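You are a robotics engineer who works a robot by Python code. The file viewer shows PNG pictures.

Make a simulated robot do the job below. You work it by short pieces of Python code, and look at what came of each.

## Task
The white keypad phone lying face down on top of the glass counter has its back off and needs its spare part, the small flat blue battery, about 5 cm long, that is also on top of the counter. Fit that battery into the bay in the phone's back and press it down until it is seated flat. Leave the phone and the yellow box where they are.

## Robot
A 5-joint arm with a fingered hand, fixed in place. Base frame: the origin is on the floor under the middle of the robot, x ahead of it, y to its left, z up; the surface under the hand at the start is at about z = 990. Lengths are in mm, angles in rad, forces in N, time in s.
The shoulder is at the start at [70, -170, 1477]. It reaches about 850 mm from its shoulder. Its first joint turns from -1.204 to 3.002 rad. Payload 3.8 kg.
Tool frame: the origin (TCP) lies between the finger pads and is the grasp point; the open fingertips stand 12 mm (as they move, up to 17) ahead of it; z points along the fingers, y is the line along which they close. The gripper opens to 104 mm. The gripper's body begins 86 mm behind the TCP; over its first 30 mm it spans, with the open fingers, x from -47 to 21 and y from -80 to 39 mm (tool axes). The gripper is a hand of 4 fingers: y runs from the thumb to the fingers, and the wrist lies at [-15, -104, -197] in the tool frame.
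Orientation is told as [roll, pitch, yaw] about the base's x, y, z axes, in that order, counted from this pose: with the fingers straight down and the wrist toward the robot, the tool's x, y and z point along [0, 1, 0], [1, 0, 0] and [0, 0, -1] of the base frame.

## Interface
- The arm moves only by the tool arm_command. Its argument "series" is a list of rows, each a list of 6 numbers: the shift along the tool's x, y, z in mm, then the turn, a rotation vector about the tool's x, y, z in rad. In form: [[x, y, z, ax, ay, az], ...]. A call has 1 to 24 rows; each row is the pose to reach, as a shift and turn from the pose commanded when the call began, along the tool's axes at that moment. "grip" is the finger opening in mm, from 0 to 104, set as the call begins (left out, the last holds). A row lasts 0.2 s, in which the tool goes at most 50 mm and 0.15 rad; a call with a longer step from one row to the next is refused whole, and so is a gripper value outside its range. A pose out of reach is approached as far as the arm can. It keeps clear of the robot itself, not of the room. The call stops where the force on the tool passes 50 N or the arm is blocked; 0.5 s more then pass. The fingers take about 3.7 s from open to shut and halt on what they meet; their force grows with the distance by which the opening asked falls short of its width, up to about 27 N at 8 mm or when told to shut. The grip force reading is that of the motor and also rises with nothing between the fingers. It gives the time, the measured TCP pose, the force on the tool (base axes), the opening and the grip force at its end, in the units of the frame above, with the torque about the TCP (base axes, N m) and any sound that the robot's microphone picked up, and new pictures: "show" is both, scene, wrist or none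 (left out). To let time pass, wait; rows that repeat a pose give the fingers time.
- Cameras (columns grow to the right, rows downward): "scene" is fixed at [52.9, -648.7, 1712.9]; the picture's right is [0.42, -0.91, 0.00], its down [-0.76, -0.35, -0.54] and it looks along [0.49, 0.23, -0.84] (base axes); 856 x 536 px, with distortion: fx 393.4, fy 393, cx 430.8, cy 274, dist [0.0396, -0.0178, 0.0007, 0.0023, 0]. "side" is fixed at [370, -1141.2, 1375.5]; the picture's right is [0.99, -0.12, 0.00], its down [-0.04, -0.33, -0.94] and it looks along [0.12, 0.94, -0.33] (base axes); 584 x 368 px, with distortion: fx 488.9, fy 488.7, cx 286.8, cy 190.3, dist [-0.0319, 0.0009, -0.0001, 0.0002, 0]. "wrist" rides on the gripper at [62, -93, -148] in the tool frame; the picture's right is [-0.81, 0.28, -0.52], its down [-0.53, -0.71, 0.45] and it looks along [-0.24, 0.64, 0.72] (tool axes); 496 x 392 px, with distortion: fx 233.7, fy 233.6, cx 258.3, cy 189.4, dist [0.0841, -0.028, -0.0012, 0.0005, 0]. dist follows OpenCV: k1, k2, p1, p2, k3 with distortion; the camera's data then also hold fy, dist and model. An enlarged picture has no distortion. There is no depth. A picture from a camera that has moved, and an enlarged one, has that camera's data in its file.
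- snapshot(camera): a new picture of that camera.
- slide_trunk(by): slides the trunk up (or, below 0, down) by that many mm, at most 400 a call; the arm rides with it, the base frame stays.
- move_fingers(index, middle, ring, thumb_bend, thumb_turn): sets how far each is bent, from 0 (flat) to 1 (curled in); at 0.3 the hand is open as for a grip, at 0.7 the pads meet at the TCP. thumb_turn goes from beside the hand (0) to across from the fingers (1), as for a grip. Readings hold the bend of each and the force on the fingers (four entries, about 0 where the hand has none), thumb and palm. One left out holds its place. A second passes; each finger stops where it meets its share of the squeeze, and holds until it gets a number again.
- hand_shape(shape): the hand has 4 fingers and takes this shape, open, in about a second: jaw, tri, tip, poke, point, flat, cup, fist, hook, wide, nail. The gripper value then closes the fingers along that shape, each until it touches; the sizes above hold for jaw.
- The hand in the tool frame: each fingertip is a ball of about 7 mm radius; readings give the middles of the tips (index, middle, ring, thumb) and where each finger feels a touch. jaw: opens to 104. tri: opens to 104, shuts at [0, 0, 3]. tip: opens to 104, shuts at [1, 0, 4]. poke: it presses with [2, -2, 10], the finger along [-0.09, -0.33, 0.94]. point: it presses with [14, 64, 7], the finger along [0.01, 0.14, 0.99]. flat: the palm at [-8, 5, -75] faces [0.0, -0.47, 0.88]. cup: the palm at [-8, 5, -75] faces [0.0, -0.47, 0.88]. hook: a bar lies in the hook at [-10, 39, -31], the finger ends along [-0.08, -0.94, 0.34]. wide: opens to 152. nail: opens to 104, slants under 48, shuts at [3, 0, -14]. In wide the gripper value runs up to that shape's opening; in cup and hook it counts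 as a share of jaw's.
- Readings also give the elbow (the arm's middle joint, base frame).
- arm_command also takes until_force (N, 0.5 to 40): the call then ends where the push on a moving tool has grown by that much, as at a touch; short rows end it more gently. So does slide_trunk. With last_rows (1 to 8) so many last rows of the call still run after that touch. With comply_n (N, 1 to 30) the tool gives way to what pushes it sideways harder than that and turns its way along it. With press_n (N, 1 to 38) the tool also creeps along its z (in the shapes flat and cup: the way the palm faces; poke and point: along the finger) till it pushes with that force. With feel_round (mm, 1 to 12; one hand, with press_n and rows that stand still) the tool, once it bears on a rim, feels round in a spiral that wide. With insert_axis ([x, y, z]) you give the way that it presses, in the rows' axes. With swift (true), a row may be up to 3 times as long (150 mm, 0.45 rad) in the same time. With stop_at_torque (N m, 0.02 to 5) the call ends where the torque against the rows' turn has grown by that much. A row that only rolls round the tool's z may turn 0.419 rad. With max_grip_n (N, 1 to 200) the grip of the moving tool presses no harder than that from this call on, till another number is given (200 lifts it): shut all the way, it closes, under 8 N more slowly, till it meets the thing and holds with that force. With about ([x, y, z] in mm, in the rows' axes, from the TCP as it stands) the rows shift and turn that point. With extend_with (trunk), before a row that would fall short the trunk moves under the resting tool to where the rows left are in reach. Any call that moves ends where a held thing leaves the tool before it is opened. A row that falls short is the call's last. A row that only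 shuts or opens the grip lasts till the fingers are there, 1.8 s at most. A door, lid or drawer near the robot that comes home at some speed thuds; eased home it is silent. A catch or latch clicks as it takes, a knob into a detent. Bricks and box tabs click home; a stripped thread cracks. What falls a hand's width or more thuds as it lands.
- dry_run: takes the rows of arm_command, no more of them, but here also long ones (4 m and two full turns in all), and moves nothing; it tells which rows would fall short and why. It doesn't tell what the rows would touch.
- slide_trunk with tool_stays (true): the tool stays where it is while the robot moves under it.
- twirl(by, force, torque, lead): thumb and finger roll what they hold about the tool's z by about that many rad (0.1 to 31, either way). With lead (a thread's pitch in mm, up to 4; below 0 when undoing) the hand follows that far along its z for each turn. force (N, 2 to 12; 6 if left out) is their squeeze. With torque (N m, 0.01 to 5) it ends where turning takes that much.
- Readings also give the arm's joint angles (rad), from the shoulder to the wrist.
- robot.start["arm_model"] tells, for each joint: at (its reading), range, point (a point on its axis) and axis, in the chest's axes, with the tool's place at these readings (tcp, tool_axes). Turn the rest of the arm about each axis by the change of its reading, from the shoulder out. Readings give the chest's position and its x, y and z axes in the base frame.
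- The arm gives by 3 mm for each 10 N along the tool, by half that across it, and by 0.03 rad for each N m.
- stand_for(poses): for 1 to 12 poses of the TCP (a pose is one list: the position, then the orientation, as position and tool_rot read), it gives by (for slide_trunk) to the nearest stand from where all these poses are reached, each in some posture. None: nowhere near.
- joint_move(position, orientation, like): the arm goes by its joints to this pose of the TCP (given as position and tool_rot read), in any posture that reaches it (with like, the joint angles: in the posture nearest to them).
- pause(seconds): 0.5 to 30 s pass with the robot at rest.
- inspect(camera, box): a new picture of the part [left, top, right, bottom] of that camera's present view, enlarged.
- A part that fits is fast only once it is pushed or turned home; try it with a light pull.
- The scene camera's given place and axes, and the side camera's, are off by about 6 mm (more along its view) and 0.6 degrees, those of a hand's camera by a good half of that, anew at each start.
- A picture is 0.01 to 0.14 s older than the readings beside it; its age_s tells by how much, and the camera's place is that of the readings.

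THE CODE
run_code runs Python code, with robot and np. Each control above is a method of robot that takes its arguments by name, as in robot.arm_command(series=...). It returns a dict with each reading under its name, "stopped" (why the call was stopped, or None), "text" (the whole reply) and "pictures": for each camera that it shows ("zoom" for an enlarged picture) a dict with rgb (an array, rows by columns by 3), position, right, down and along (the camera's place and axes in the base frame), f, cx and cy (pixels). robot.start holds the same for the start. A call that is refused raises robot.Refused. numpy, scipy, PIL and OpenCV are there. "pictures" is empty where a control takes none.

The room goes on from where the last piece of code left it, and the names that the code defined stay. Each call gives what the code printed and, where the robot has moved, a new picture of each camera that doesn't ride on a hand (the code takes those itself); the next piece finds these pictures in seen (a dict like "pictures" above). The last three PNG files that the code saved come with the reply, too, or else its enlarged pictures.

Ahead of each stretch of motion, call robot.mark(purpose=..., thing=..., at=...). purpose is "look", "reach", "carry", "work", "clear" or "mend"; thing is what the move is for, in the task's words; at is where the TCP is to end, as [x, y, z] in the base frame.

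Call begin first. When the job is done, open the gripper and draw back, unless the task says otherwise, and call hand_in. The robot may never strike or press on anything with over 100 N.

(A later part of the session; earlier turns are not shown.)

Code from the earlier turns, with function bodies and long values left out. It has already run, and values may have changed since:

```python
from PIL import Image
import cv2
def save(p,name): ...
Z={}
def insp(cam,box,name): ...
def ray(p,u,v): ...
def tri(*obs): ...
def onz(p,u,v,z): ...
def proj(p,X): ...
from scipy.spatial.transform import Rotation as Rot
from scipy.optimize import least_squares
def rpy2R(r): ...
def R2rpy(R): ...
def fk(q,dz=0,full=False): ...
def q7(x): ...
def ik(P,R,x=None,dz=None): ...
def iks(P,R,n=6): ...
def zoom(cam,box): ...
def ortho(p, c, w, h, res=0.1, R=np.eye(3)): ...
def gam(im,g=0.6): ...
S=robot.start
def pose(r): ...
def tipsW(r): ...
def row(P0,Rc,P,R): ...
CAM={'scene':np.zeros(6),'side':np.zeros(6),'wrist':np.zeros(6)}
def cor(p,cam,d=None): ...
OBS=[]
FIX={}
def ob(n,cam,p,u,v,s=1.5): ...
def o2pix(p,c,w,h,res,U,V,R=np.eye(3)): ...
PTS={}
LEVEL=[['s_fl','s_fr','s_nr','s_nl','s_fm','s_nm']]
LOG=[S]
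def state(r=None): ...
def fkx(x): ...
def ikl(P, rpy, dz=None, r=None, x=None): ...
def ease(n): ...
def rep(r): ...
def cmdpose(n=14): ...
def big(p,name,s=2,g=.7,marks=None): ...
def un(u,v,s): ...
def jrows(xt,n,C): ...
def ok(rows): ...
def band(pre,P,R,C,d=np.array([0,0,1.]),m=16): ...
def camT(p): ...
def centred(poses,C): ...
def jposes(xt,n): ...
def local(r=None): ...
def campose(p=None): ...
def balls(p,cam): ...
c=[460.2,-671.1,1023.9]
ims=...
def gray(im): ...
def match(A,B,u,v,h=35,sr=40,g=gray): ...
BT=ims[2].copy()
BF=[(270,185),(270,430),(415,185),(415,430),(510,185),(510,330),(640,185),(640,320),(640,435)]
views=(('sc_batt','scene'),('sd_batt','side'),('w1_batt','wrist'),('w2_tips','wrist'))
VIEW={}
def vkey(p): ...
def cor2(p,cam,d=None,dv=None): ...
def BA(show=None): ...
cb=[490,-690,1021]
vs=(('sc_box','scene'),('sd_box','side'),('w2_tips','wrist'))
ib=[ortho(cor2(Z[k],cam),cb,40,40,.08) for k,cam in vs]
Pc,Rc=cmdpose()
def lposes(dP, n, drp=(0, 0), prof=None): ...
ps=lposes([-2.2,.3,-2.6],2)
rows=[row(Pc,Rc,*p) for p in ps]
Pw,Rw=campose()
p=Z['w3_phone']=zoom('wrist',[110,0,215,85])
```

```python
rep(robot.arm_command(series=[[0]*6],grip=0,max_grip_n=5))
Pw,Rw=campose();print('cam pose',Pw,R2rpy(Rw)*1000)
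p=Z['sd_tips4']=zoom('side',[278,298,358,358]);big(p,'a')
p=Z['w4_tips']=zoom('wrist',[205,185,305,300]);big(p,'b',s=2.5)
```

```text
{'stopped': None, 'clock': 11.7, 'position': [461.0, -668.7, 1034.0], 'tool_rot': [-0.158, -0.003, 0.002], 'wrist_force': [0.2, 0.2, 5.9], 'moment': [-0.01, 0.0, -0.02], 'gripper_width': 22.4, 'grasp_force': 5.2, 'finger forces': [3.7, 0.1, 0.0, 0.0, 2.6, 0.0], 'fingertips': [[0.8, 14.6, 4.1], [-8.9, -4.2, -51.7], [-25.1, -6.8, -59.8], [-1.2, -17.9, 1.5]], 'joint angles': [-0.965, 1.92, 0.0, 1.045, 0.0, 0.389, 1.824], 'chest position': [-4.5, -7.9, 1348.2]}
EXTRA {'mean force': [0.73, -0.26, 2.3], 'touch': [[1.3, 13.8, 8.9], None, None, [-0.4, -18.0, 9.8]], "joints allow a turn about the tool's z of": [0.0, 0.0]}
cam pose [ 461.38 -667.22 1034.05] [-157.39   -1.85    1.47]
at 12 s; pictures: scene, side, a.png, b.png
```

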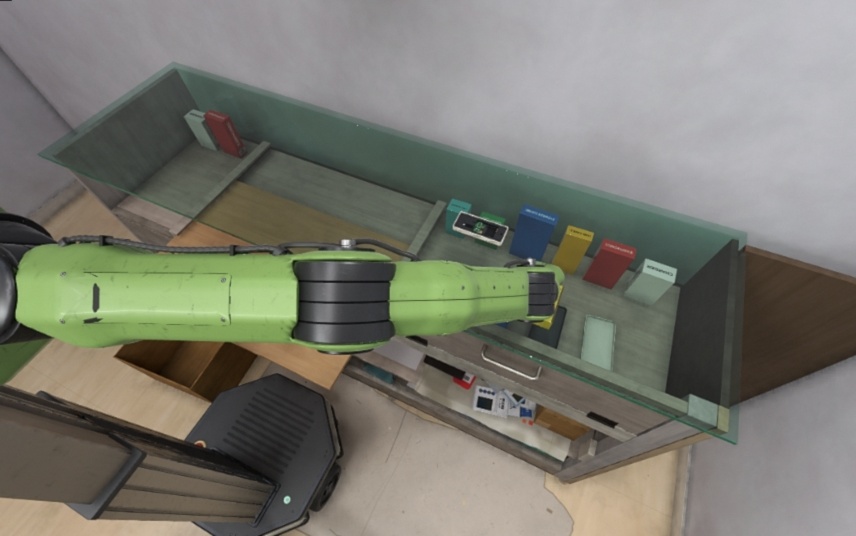

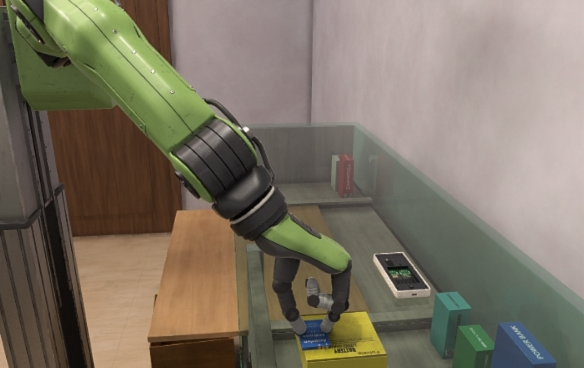

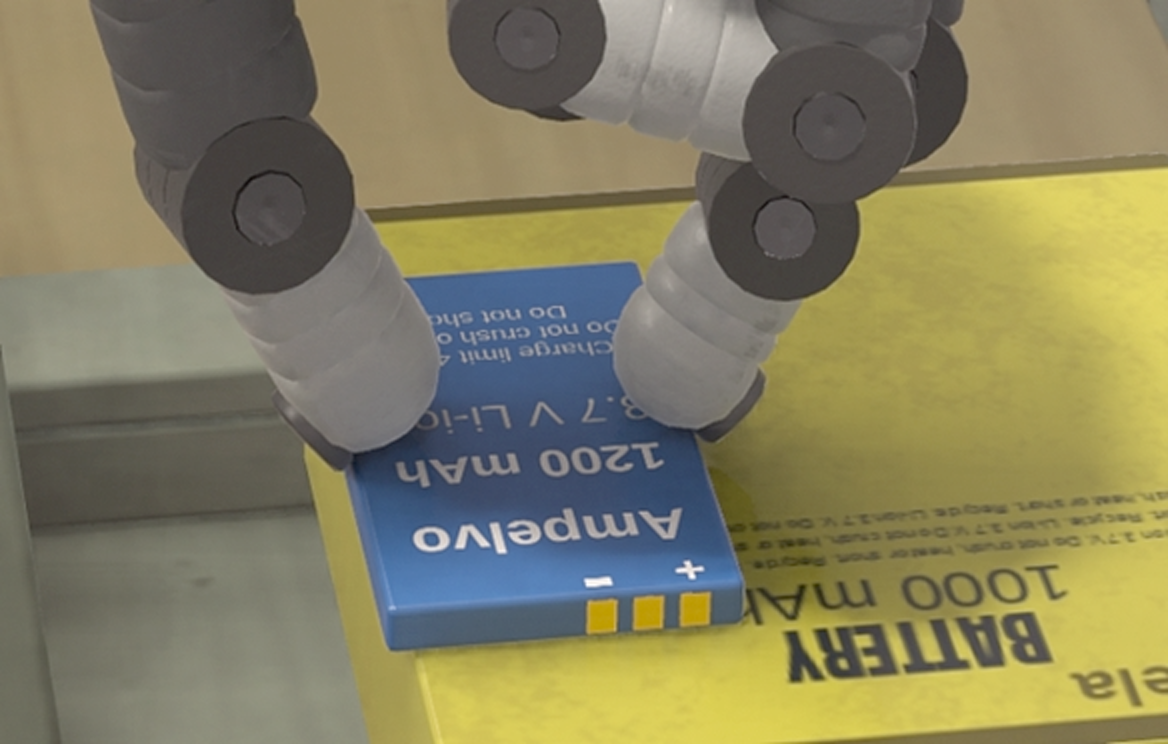

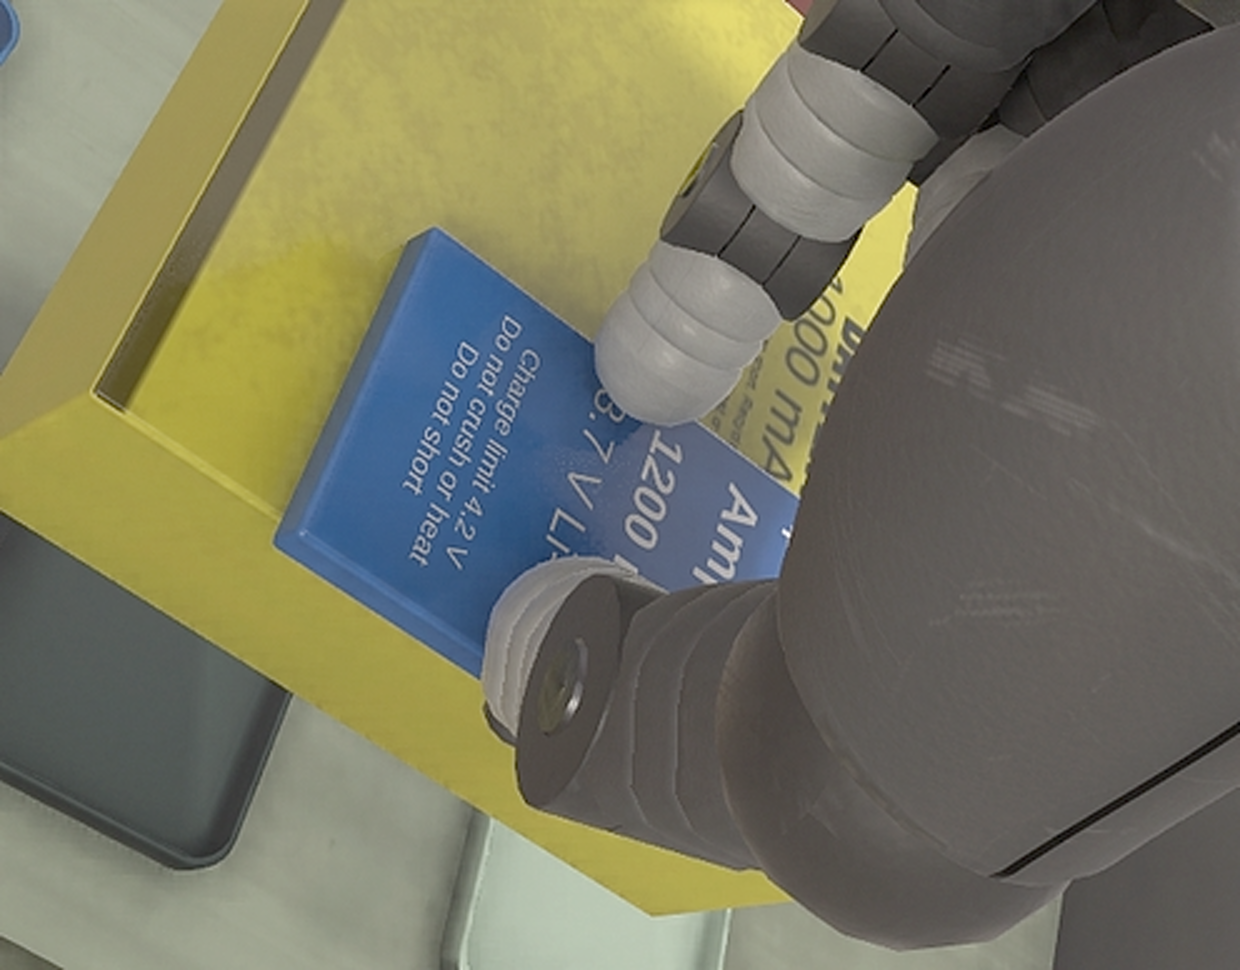

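```python
def fitview(p,obs):
    # pose of one wrist view from known points: obs = [(pic,u,v,X)]
    sv=np.r_[.8,.8,.8,.003,.003,.003]
    def f(d): return np.r_[np.concatenate([(proj(cor2(q,'wrist',None,d),X)[0]-[u,v])/.6 for q,u,v,X in obs]),d/sv]
    s=least_squares(f,np.zeros(6),x_scale=sv,loss='soft_l1');VIEW[vkey(p)]=s.x
    print('view',s.x[:3],s.x[3:]*1000,'rms',np.sqrt((s.fun[:-6]**2).mean()))
p=Z['w3_phone']
o=[(p,*un(*a,2.5),PTS[n]) for n,a in dict(s_fm=(875,288),s_nm=(639,422),s_fr=(1197,612),s_nr=(1006,778),dot1=(765,328),pad1=(565,225)).items()]
BC=np.array([460.0,-669.83,1025.53])
im=ortho(cor2(Z['w3_tips'],'wrist'),BC,70,50,.08)
for n,(u,v) in enumerate(BF):
    U,V,sc=match(BT,im,u,v)
    if sc>.8:o.append((Z['w3_tips'],*o2pix(cor2(Z['w3_tips'],'wrist'),BC,70,50,.08,U,V),PTS['bf%d'%n]))
fitview(p,o)
def t2(sd,a,w,b): return tri((cor2(Z[sd],'side'),*un(*a,2)),(cor2(Z[w],'wrist'),*un(*b,2.5)))
print('before ix',*t2('sd_tips3',(819,369),'w3_tips',(705,238)));print('before th',*t2('sd_tips3',(231,409),'w3_tips',(533,780)))
print('now ix',*t2('sd_tips4',(686,357),'w4_tips',(668,352)));print('now th',*t2('sd_tips4',(355,369),'w4_tips',(579,653)))
big(zoom('side',[288,315,312,340]),'a');big(zoom('side',[315,315,339,340]),'b')
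print(LOG[-1]['text'])
```

```text
view [0.06 0.02 0.25] [ 0.59 -0.91 -1.35] rms 0.262858528314202
before ix [ 487.96 -668.58 1028.64] [np.float64(0.20103982899068878), np.float64(0.20103982899066314)]
before th [ 431.69 -669.13 1029.29] [np.float64(0.23615830073137836), np.float64(0.23615830073147873)]
now ix [ 475.03 -667.39 1029.96] [np.float64(0.15788472507453102), np.float64(0.15788472507439746)]
now th [ 443.47 -667.48 1031.47] [np.float64(0.03901336049330805), np.float64(0.039013360493148644)]
clock: 11.7
position: [461.0, -668.7, 1034.0]
tool_rot: [-0.158, -0.003, 0.002]
wrist_force: [0.2, 0.2, 5.9]
mean force: [0.73, -0.26, 2.3]
moment: [-0.01, 0.0, -0.02]
gripper_width: 22.4
grasp_force: 5.2
shape: tip
bend: [0.64, 0.96, 0.98, 0.6, 1.0]
finger forces: [3.7, 0.1, 0.0, 0.0, 2.6, 0.0]
fingertips: [[0.8, 14.6, 4.1], [-8.9, -4.2, -51.7], [-25.1, -6.8, -59.8], [-1.2, -17.9, 1.5]]
touch: [[1.3, 13.8, 8.9], -, -, [-0.4, -18.0, 9.8]]
joint angles: [-0.965, 1.92, 0.0, 1.045, 0.0, 0.389, 1.824]
elbow: [180.6, -492.8, 1389.6]
joints allow a turn about the tool's z of: [0.0, 0.0]
trunk travel left (down, up): [-801.0, 139.0]
chest position: [-4.5, -7.9, 1348.2]
chest axes: [[1.0, 0.0, 0.004], [0.0, 1.0, 0.0053], [-0.004, -0.0053, 1.0]]
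at 12 s; pictures: a.png, b.png
```

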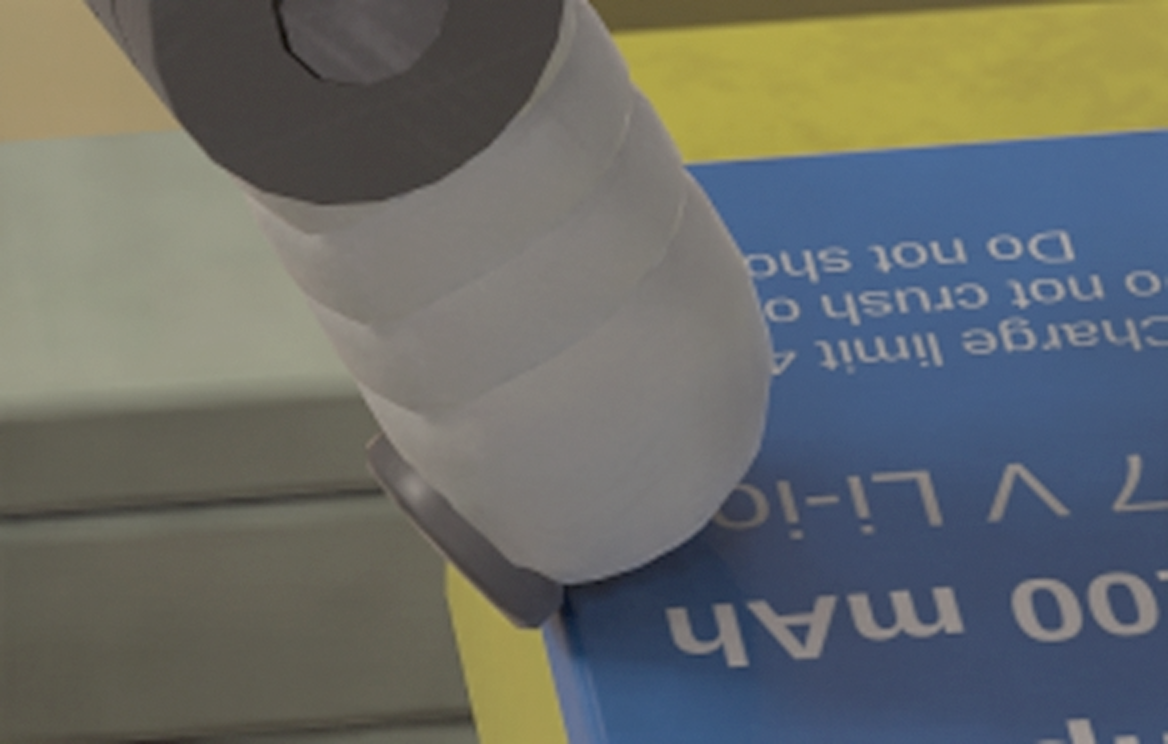

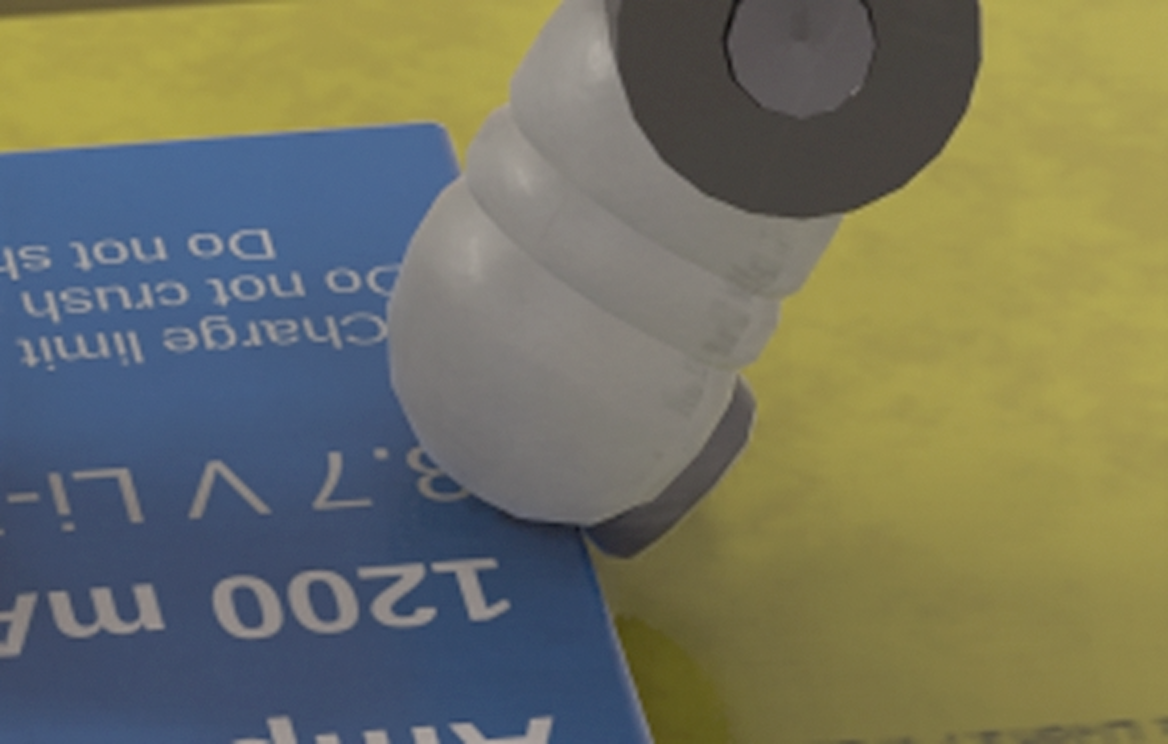

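```python
rep(robot.arm_command(series=[[0]*6]*2,grip=0,max_grip_n=10))
p=Z['sd_tips5']=zoom('side',[278,298,358,358]);big(p,'a')
p=Z['w5_tips']=zoom('wrist',[205,185,305,300]);big(p,'b',s=2.5)
```

```text
{'stopped': None, 'clock': 12.5, 'position': [461.3, -668.5, 1034.3], 'tool_rot': [-0.158, -0.003, 0.002], 'wrist_force': [2.1, 0.1, 6.4], 'moment': [-0.01, 0.02, -0.01], 'gripper_width': 19.0, 'grasp_force': 6.0, 'finger forces': [5.5, 0.0, 0.0, 0.0, 3.7, 0.0], 'fingertips': [[0.8, 13.3, 3.7], [-8.6, -3.0, -53.6], [-24.8, -5.2, -62.5], [-1.2, -17.9, 1.5]], 'joint angles': [-0.965, 1.922, 0.0, 1.044, 0.0, 0.389, 1.824], 'chest position': [-4.5, -7.6, 1348.2]}
EXTRA {'mean force': [1.3, -0.09, 5.78], 'touch': [[-0.8, 13.4, 10.2], None, None, [-1.6, -18.5, 10.1]], "joints allow a turn about the tool's z of": [0.0, 0.0]}
at 13 s; pictures: scene, side, a.png, b.png
```

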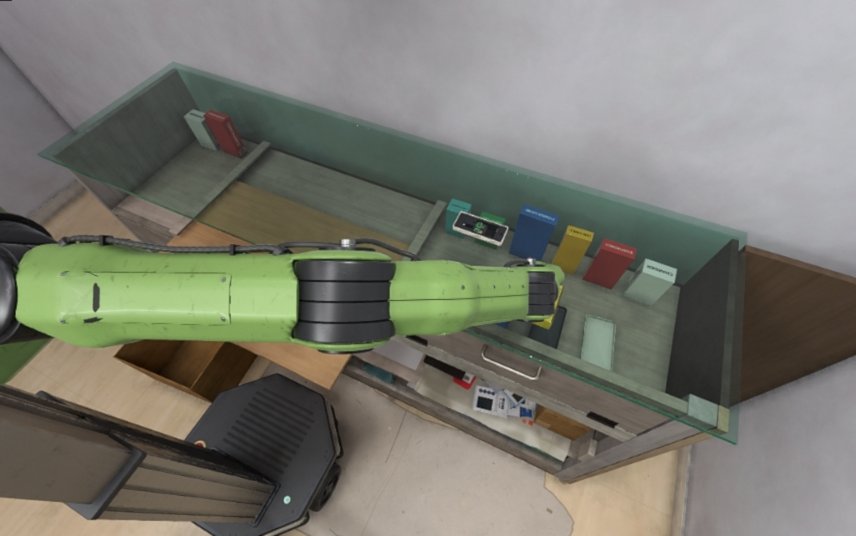

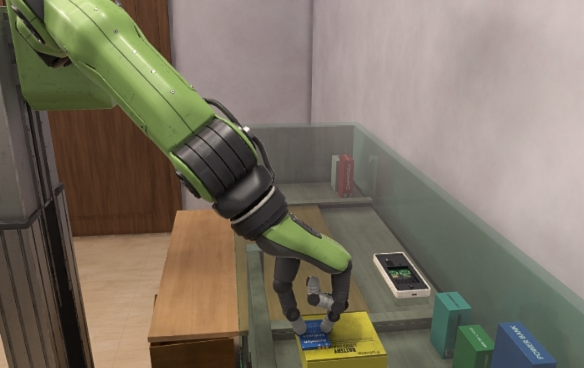

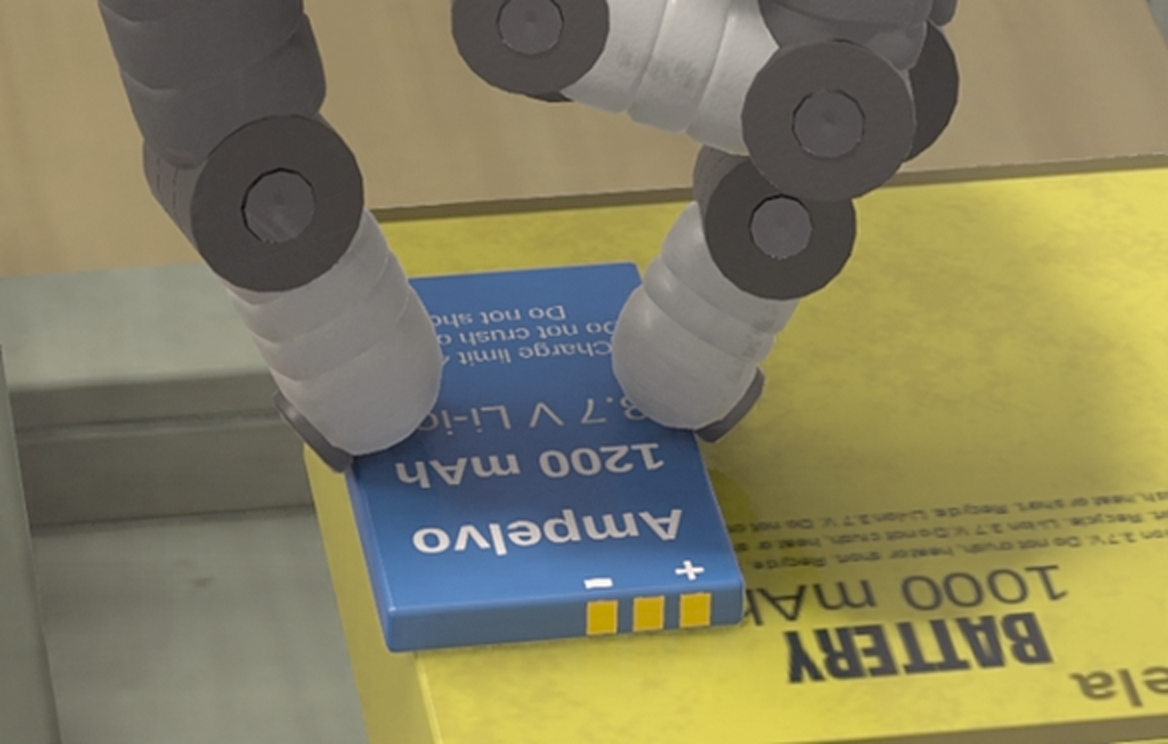

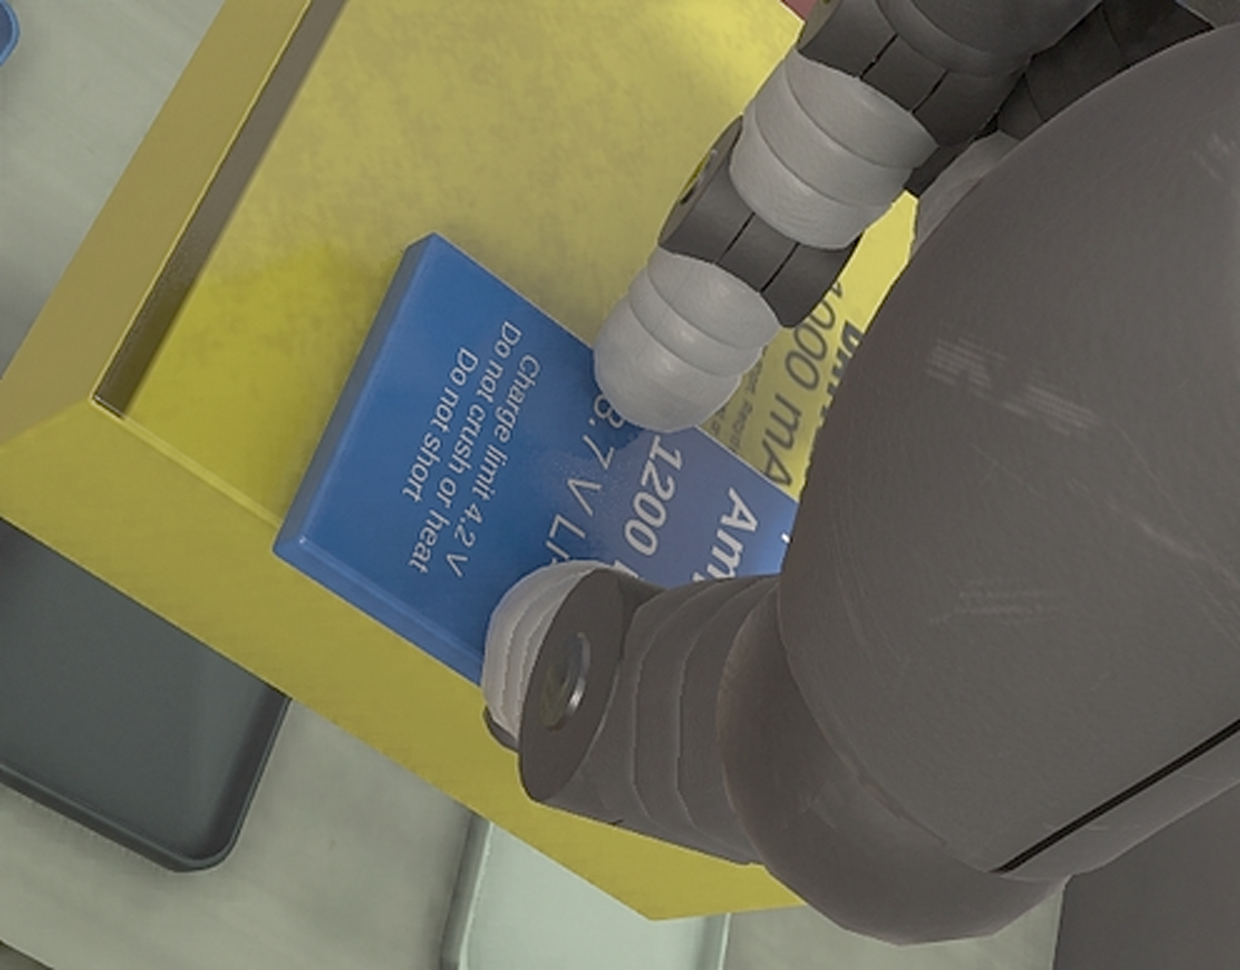

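```python
robot.mark(purpose='carry',thing='the small flat blue battery',at=[626,-510,1016])
rep(robot.slide_trunk(by=8.))
p=Z['sd_tips6']=zoom('side',[278,295,358,355]);big(p,'a')
p=Z['w6_tips']=zoom('wrist',[205,185,305,300]);big(p,'b',s=2.5)
```

```text
{'stopped': 'the held thing left the tool; the commanded pose is now the measured one', 'clock': 13.6, 'position': [460.2, -669.3, 1040.1], 'tool_rot': [-0.156, 0.0, 0.003], 'wrist_force': [-0.4, 0.2, -0.4], 'moment': [0.03, -0.02, 0.02], 'gripper_width': 7.8, 'grasp_force': 0.0, 'finger forces': [0.1, 0.0, 0.1, 0.0, 0.0, 0.1], 'fingertips': [[1.3, 8.0, 3.9], [-8.7, -2.2, -46.9], [-25.5, -6.8, -55.9], [-0.5, -13.1, 2.4]], 'joint angles': [-0.969, 1.916, 0.0, 1.051, 0.0, 0.384, 1.82], 'chest position': [-3.8, -8.1, 1357.6]}
at 14 s; pictures: scene, side, a.png, b.png
```

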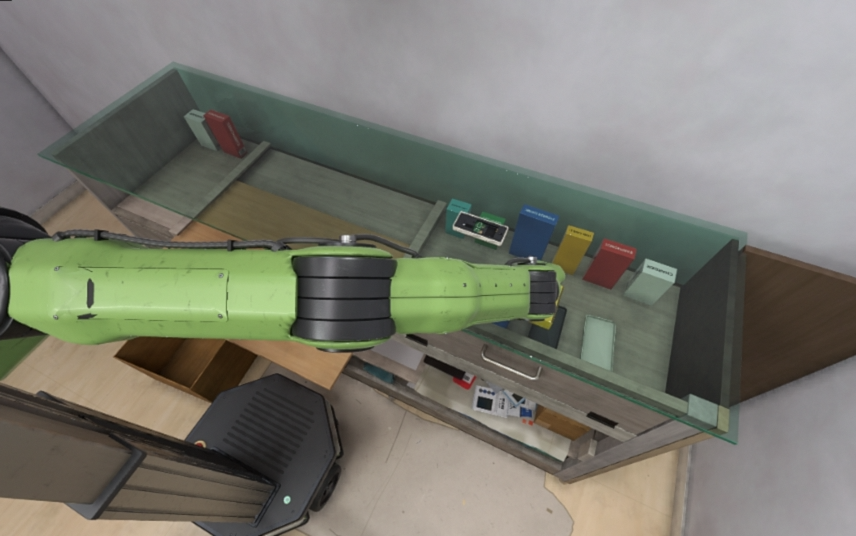

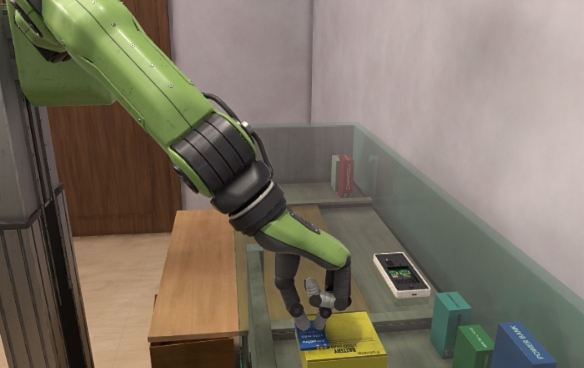

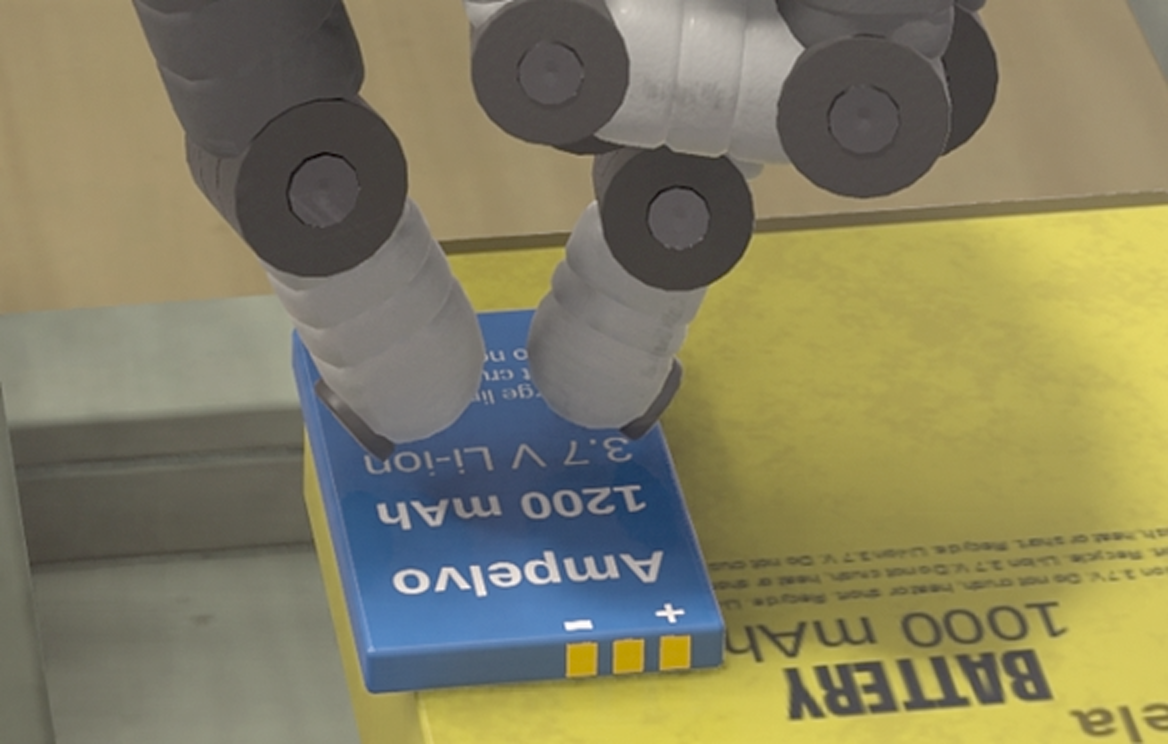

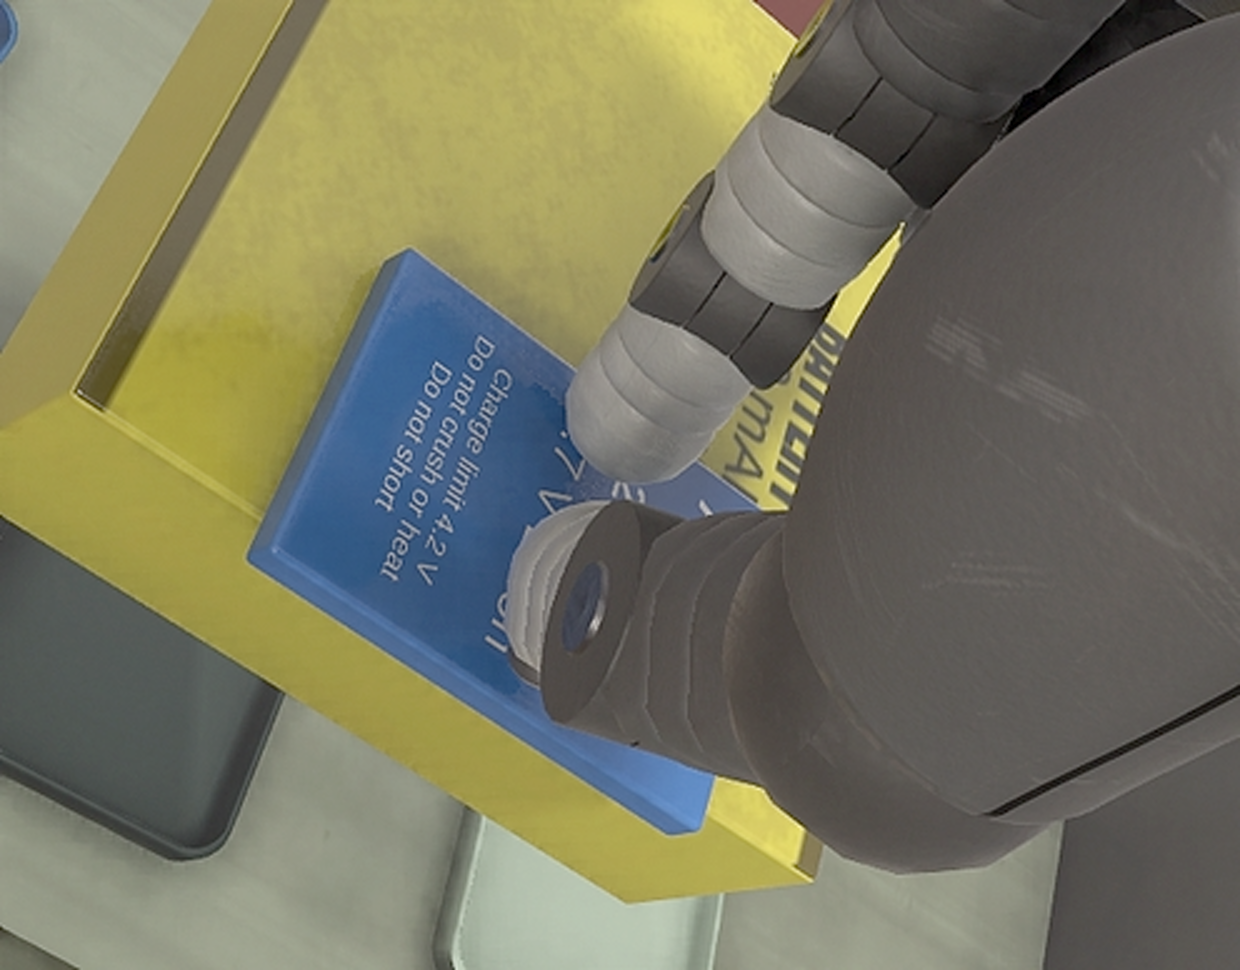

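```python
robot.mark(purpose='mend',thing='the small flat blue battery',at=[457,-670,1018])
rep(robot.slide_trunk(by=5.))
rep(robot.hand_shape(shape='nail'))
rep(robot.arm_command(series=[[0]*6]*2,grip=40,max_grip_n=200))
p=Z['sd_tips7']=zoom('side',[272,280,368,355]);big(p,'a')
p=Z['w7_tips']=zoom('wrist',[205,175,315,300]);big(p,'b',s=2.5)
p=Z['w7_phone']=zoom('wrist',[110,0,215,90]);big(p,'c',s=2.5)
```

```text
{'stopped': None, 'clock': 14.6, 'position': [459.8, -668.2, 1046.0], 'tool_rot': [-0.157, -0.002, 0.003], 'wrist_force': [0.1, 0.3, 0.7], 'moment': [-0.02, 0.01, 0.0], 'gripper_width': 0.0, 'grasp_force': 3.2, 'finger forces': [0.1, 0.0, 0.0, 0.1, 0.0, 0.0], 'fingertips': [[2.2, 3.7, 4.3], [-8.9, -3.4, -50.2], [-25.1, -7.1, -58.0], [-0.4, -8.4, 3.5]], 'joint angles': [-0.967, 1.916, 0.0, 1.052, 0.0, 0.38, 1.819], 'chest position': [-5.2, -7.9, 1363.3]}
{'stopped': None, 'clock': 15.4, 'position': [459.7, -668.3, 1046.0], 'tool_rot': [-0.157, -0.002, 0.003], 'wrist_force': [-0.3, -1.0, 0.1], 'moment': [-0.01, -0.02, -0.02], 'gripper_width': 95.3, 'grasp_force': 0.1, 'finger forces': [0.0, 0.0, 0.1, 0.0, 0.0, 0.0], 'fingertips': [[0.5, 54.1, 4.1], [-7.9, -4.2, -47.5], [-25.7, -7.2, -56.2], [-0.1, -56.9, 1.9]], 'joint angles': [-0.967, 1.916, 0.0, 1.052, 0.0, 0.382, 1.819], 'chest position': [-5.2, -7.8, 1363.2]}
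{'stopped': None, 'clock': 17.9, 'position': [459.8, -668.3, 1046.0], 'tool_rot': [-0.157, -0.002, 0.003], 'wrist_force': [-0.5, -0.5, 0.1], 'moment': [-0.02, 0.0, 0.01], 'gripper_width': 41.2, 'grasp_force': 0.2, 'finger forces': [0.1, 0.0, 0.1, 0.0, 0.0, 0.1], 'fingertips': [[0.8, 27.1, -13.9], [-7.2, -3.2, -46.9], [-25.7, -7.2, -56.2], [1.5, -28.2, -14.4]], 'joint angles': [-0.967, 1.916, 0.0, 1.052, 0.0, 0.382, 1.819], 'chest position': [-5.1, -7.8, 1363.2]}
EXTRA {'mean force': [0.06, 0.0, -0.1], "joints allow a turn about the tool's z of": [0.0, 0.0]}
at 18 s; pictures: scene, side, a.png, b.png, c.png
```

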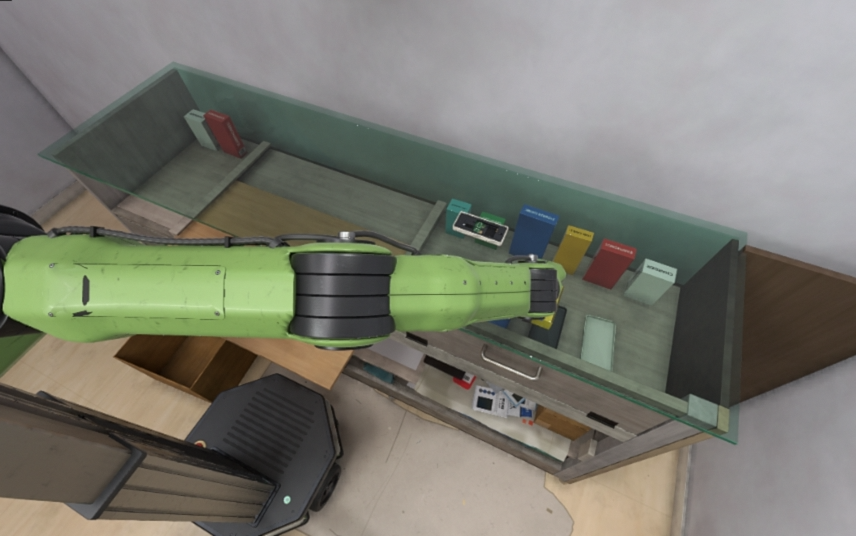

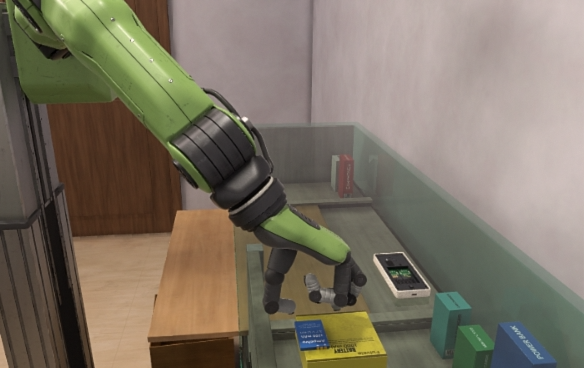

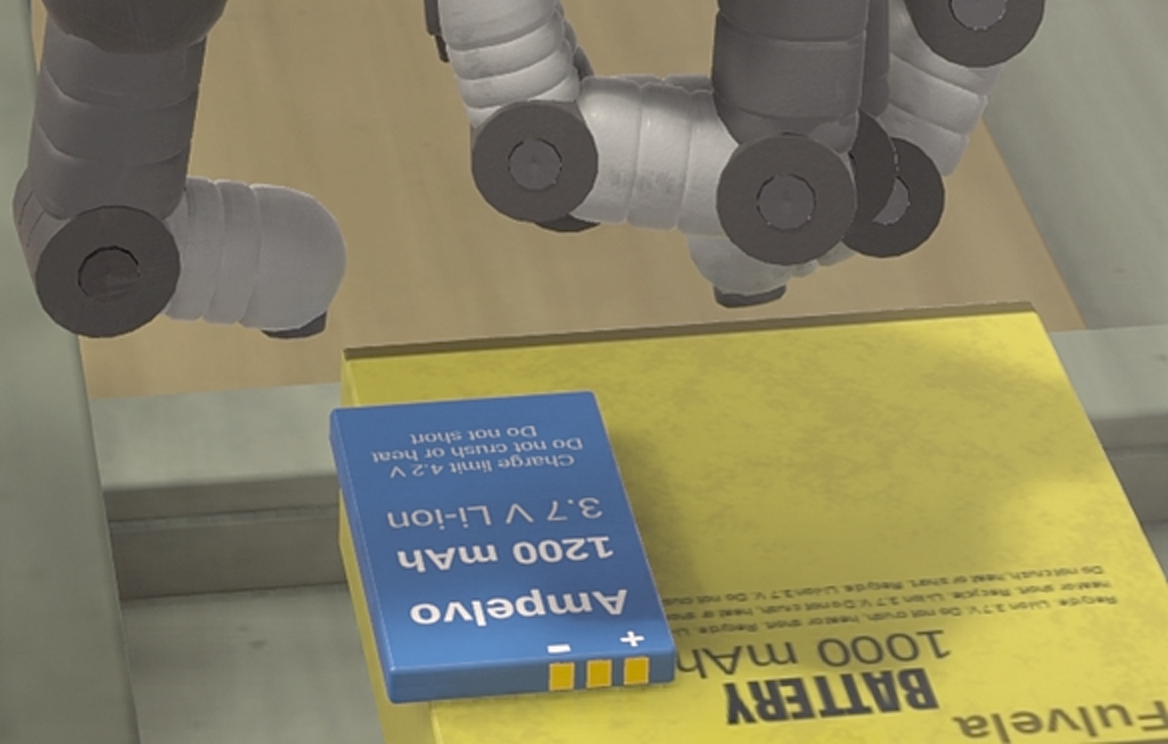

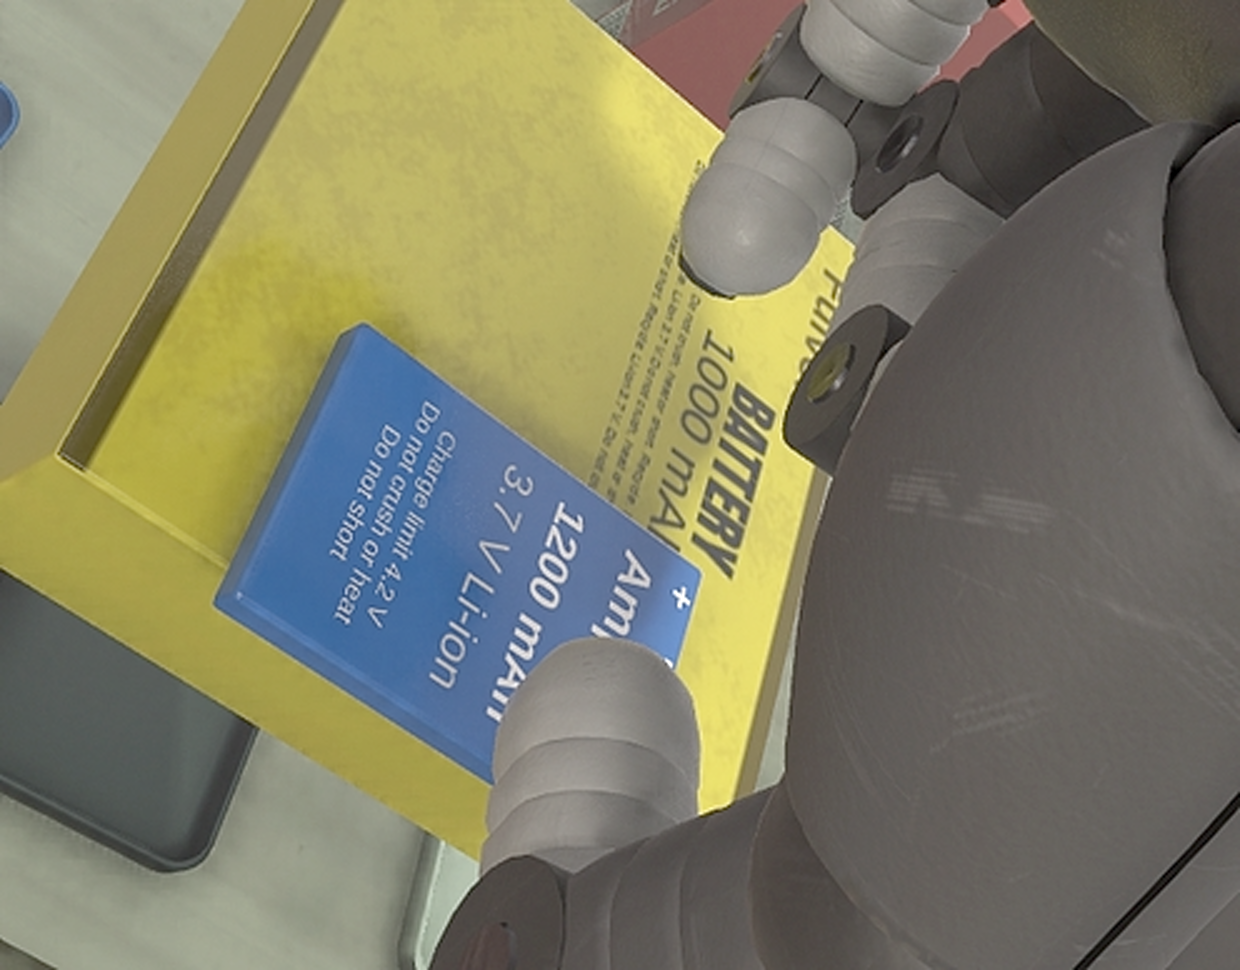

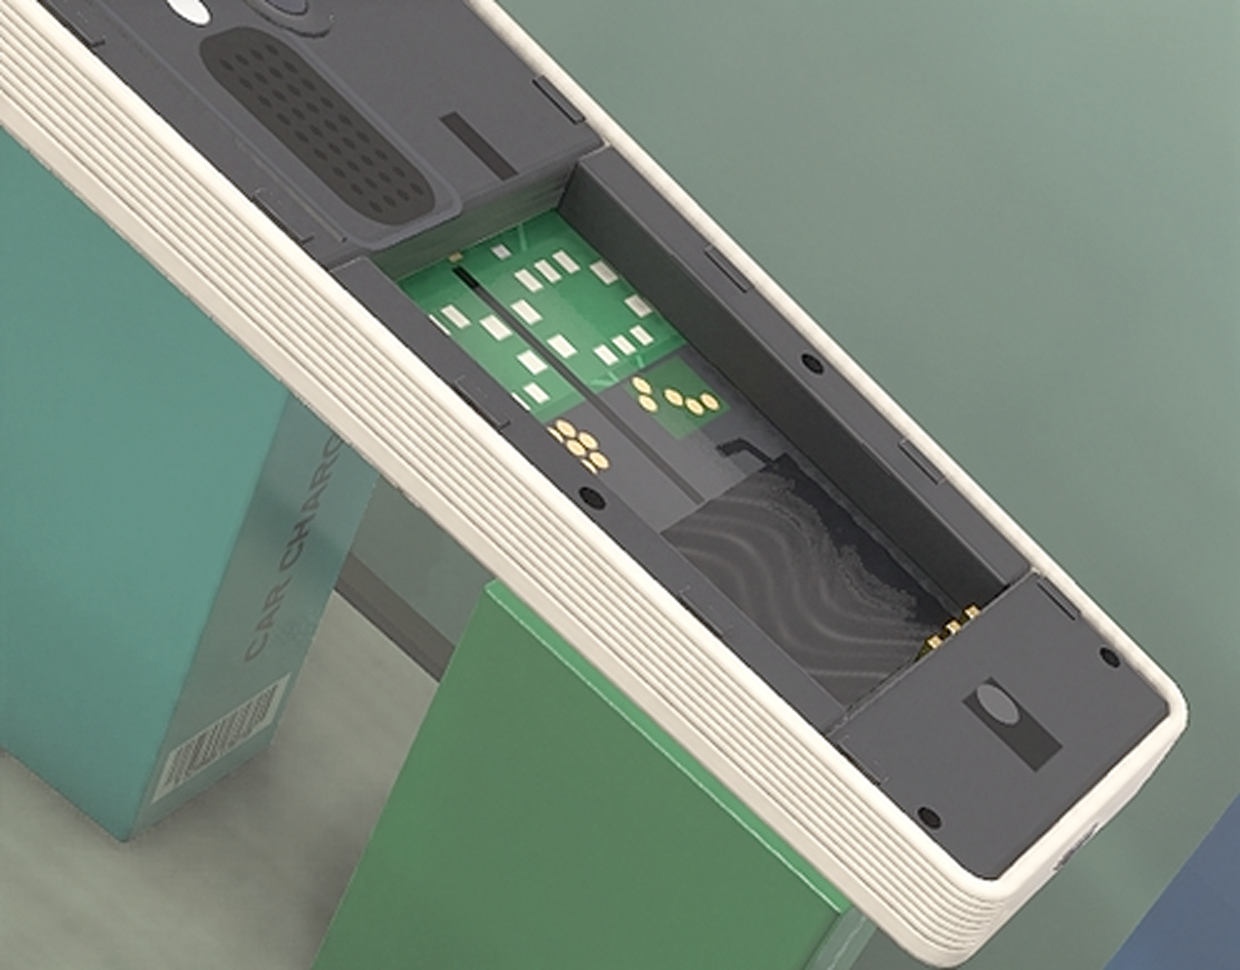

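```python
BL=np.array([PTS['bf%d'%n]-BC for n in range(9)]);BL[:,2]=0
def battpose(views,P,R,level=False,minsc=.75,show=None,it=2):
    # views: [(pic,cam)], pose of the middle of the battery's top face
    for k in range(it):
        o=[];ims=[]
        for p,cam in views:
            q=cor2(p,cam);im=ortho(q,P,70,50,.08,R);ims.append(im)
            for n,(u,v) in enumerate(BF):
                U,V,sc=match(BT,im,u,v,sr=60 if k==0 else 25)
                if sc>minsc:o.append((q,o2pix(q,P,70,50,.08,U,V,R),BL[n],cam))
        z0=P[2]
        def T(x): return P+x[:3],Rot.from_rotvec(x[3:]).as_matrix()@R
        def f(x):
            p_,r_=T(x);r=[(proj(q,p_+r_@L)[0]-uv)/.5 for q,uv,L,_ in o]
            if level: r.append(np.r_[p_[2]-z0,30*r_[2,:2]]/.01)
            r.append(x/np.r_[5,5,5,.2,.2,.2])
            return np.concatenate(r)
        s=least_squares(f,np.zeros(6),loss='cauchy',f_scale=2 if k else 30,x_scale=[1,1,1,.03,.03,.03]);P,R=T(s.x)
    print('battery',P,Rot.from_matrix(R).as_euler('xyz')*1000,'n',[sum(a[3]==cam for a in o) for _,cam in views],'rms',np.sqrt((s.fun[:2*len(o)]**2).mean()))
    if show: Image.fromarray(gam(np.vstack(ims),.75)).save(show+'.png')
    return P,R
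Pb,Rb=battpose([(Z['sd_tips7'],'side')],BC+[-3,0,0],np.eye(3),level=True)
p=Z['w7_phone']
o=[(p,*un(*a,2.5),PTS[n]) for n,a in dict(s_fm=(812,364),s_nm=(592,497),s_fr=(1109,657),s_nr=(930,817),dot1=(710,401),pad1=(526,311)).items()]
q=cor2(Z['w7_tips'],'wrist');im=ortho(q,Pb,70,50,.08,Rb)
for n,(u,v) in enumerate(BF):
    U,V,sc=match(BT,im,u,v)
    if sc>.8:o.append((Z['w7_tips'],*o2pix(q,Pb,70,50,.08,U,V,Rb),Pb+Rb@BL[n]))
fitview(p,o)
print('ix',*t2('sd_tips7',(749,236),'w7_tips',(751,226)));print('th',*t2('sd_tips7',(276,258),'w7_tips',(602,737)))
big(zoom('side',[322,296,348,316]),'a');big(zoom('wrist',[258,190,298,222]),'b',s=2.5)
```

```text
battery [ 456.84 -670.33 1025.53] [ 0.    0.   -2.61] n [9] rms 0.06105948442641389
view [0.36 0.05 0.2 ] [ 0.33  0.98 -1.33] rms 0.2347082285541307
ix [ 487.08 -665.16 1058.9 ] [np.float64(0.030574474829194134), np.float64(0.030574474829086762)]
th [ 431.47 -664.93 1060.11] [np.float64(0.19937613984008726), np.float64(0.1993761398401991)]
at 18 s; pictures: a.png, b.png
```

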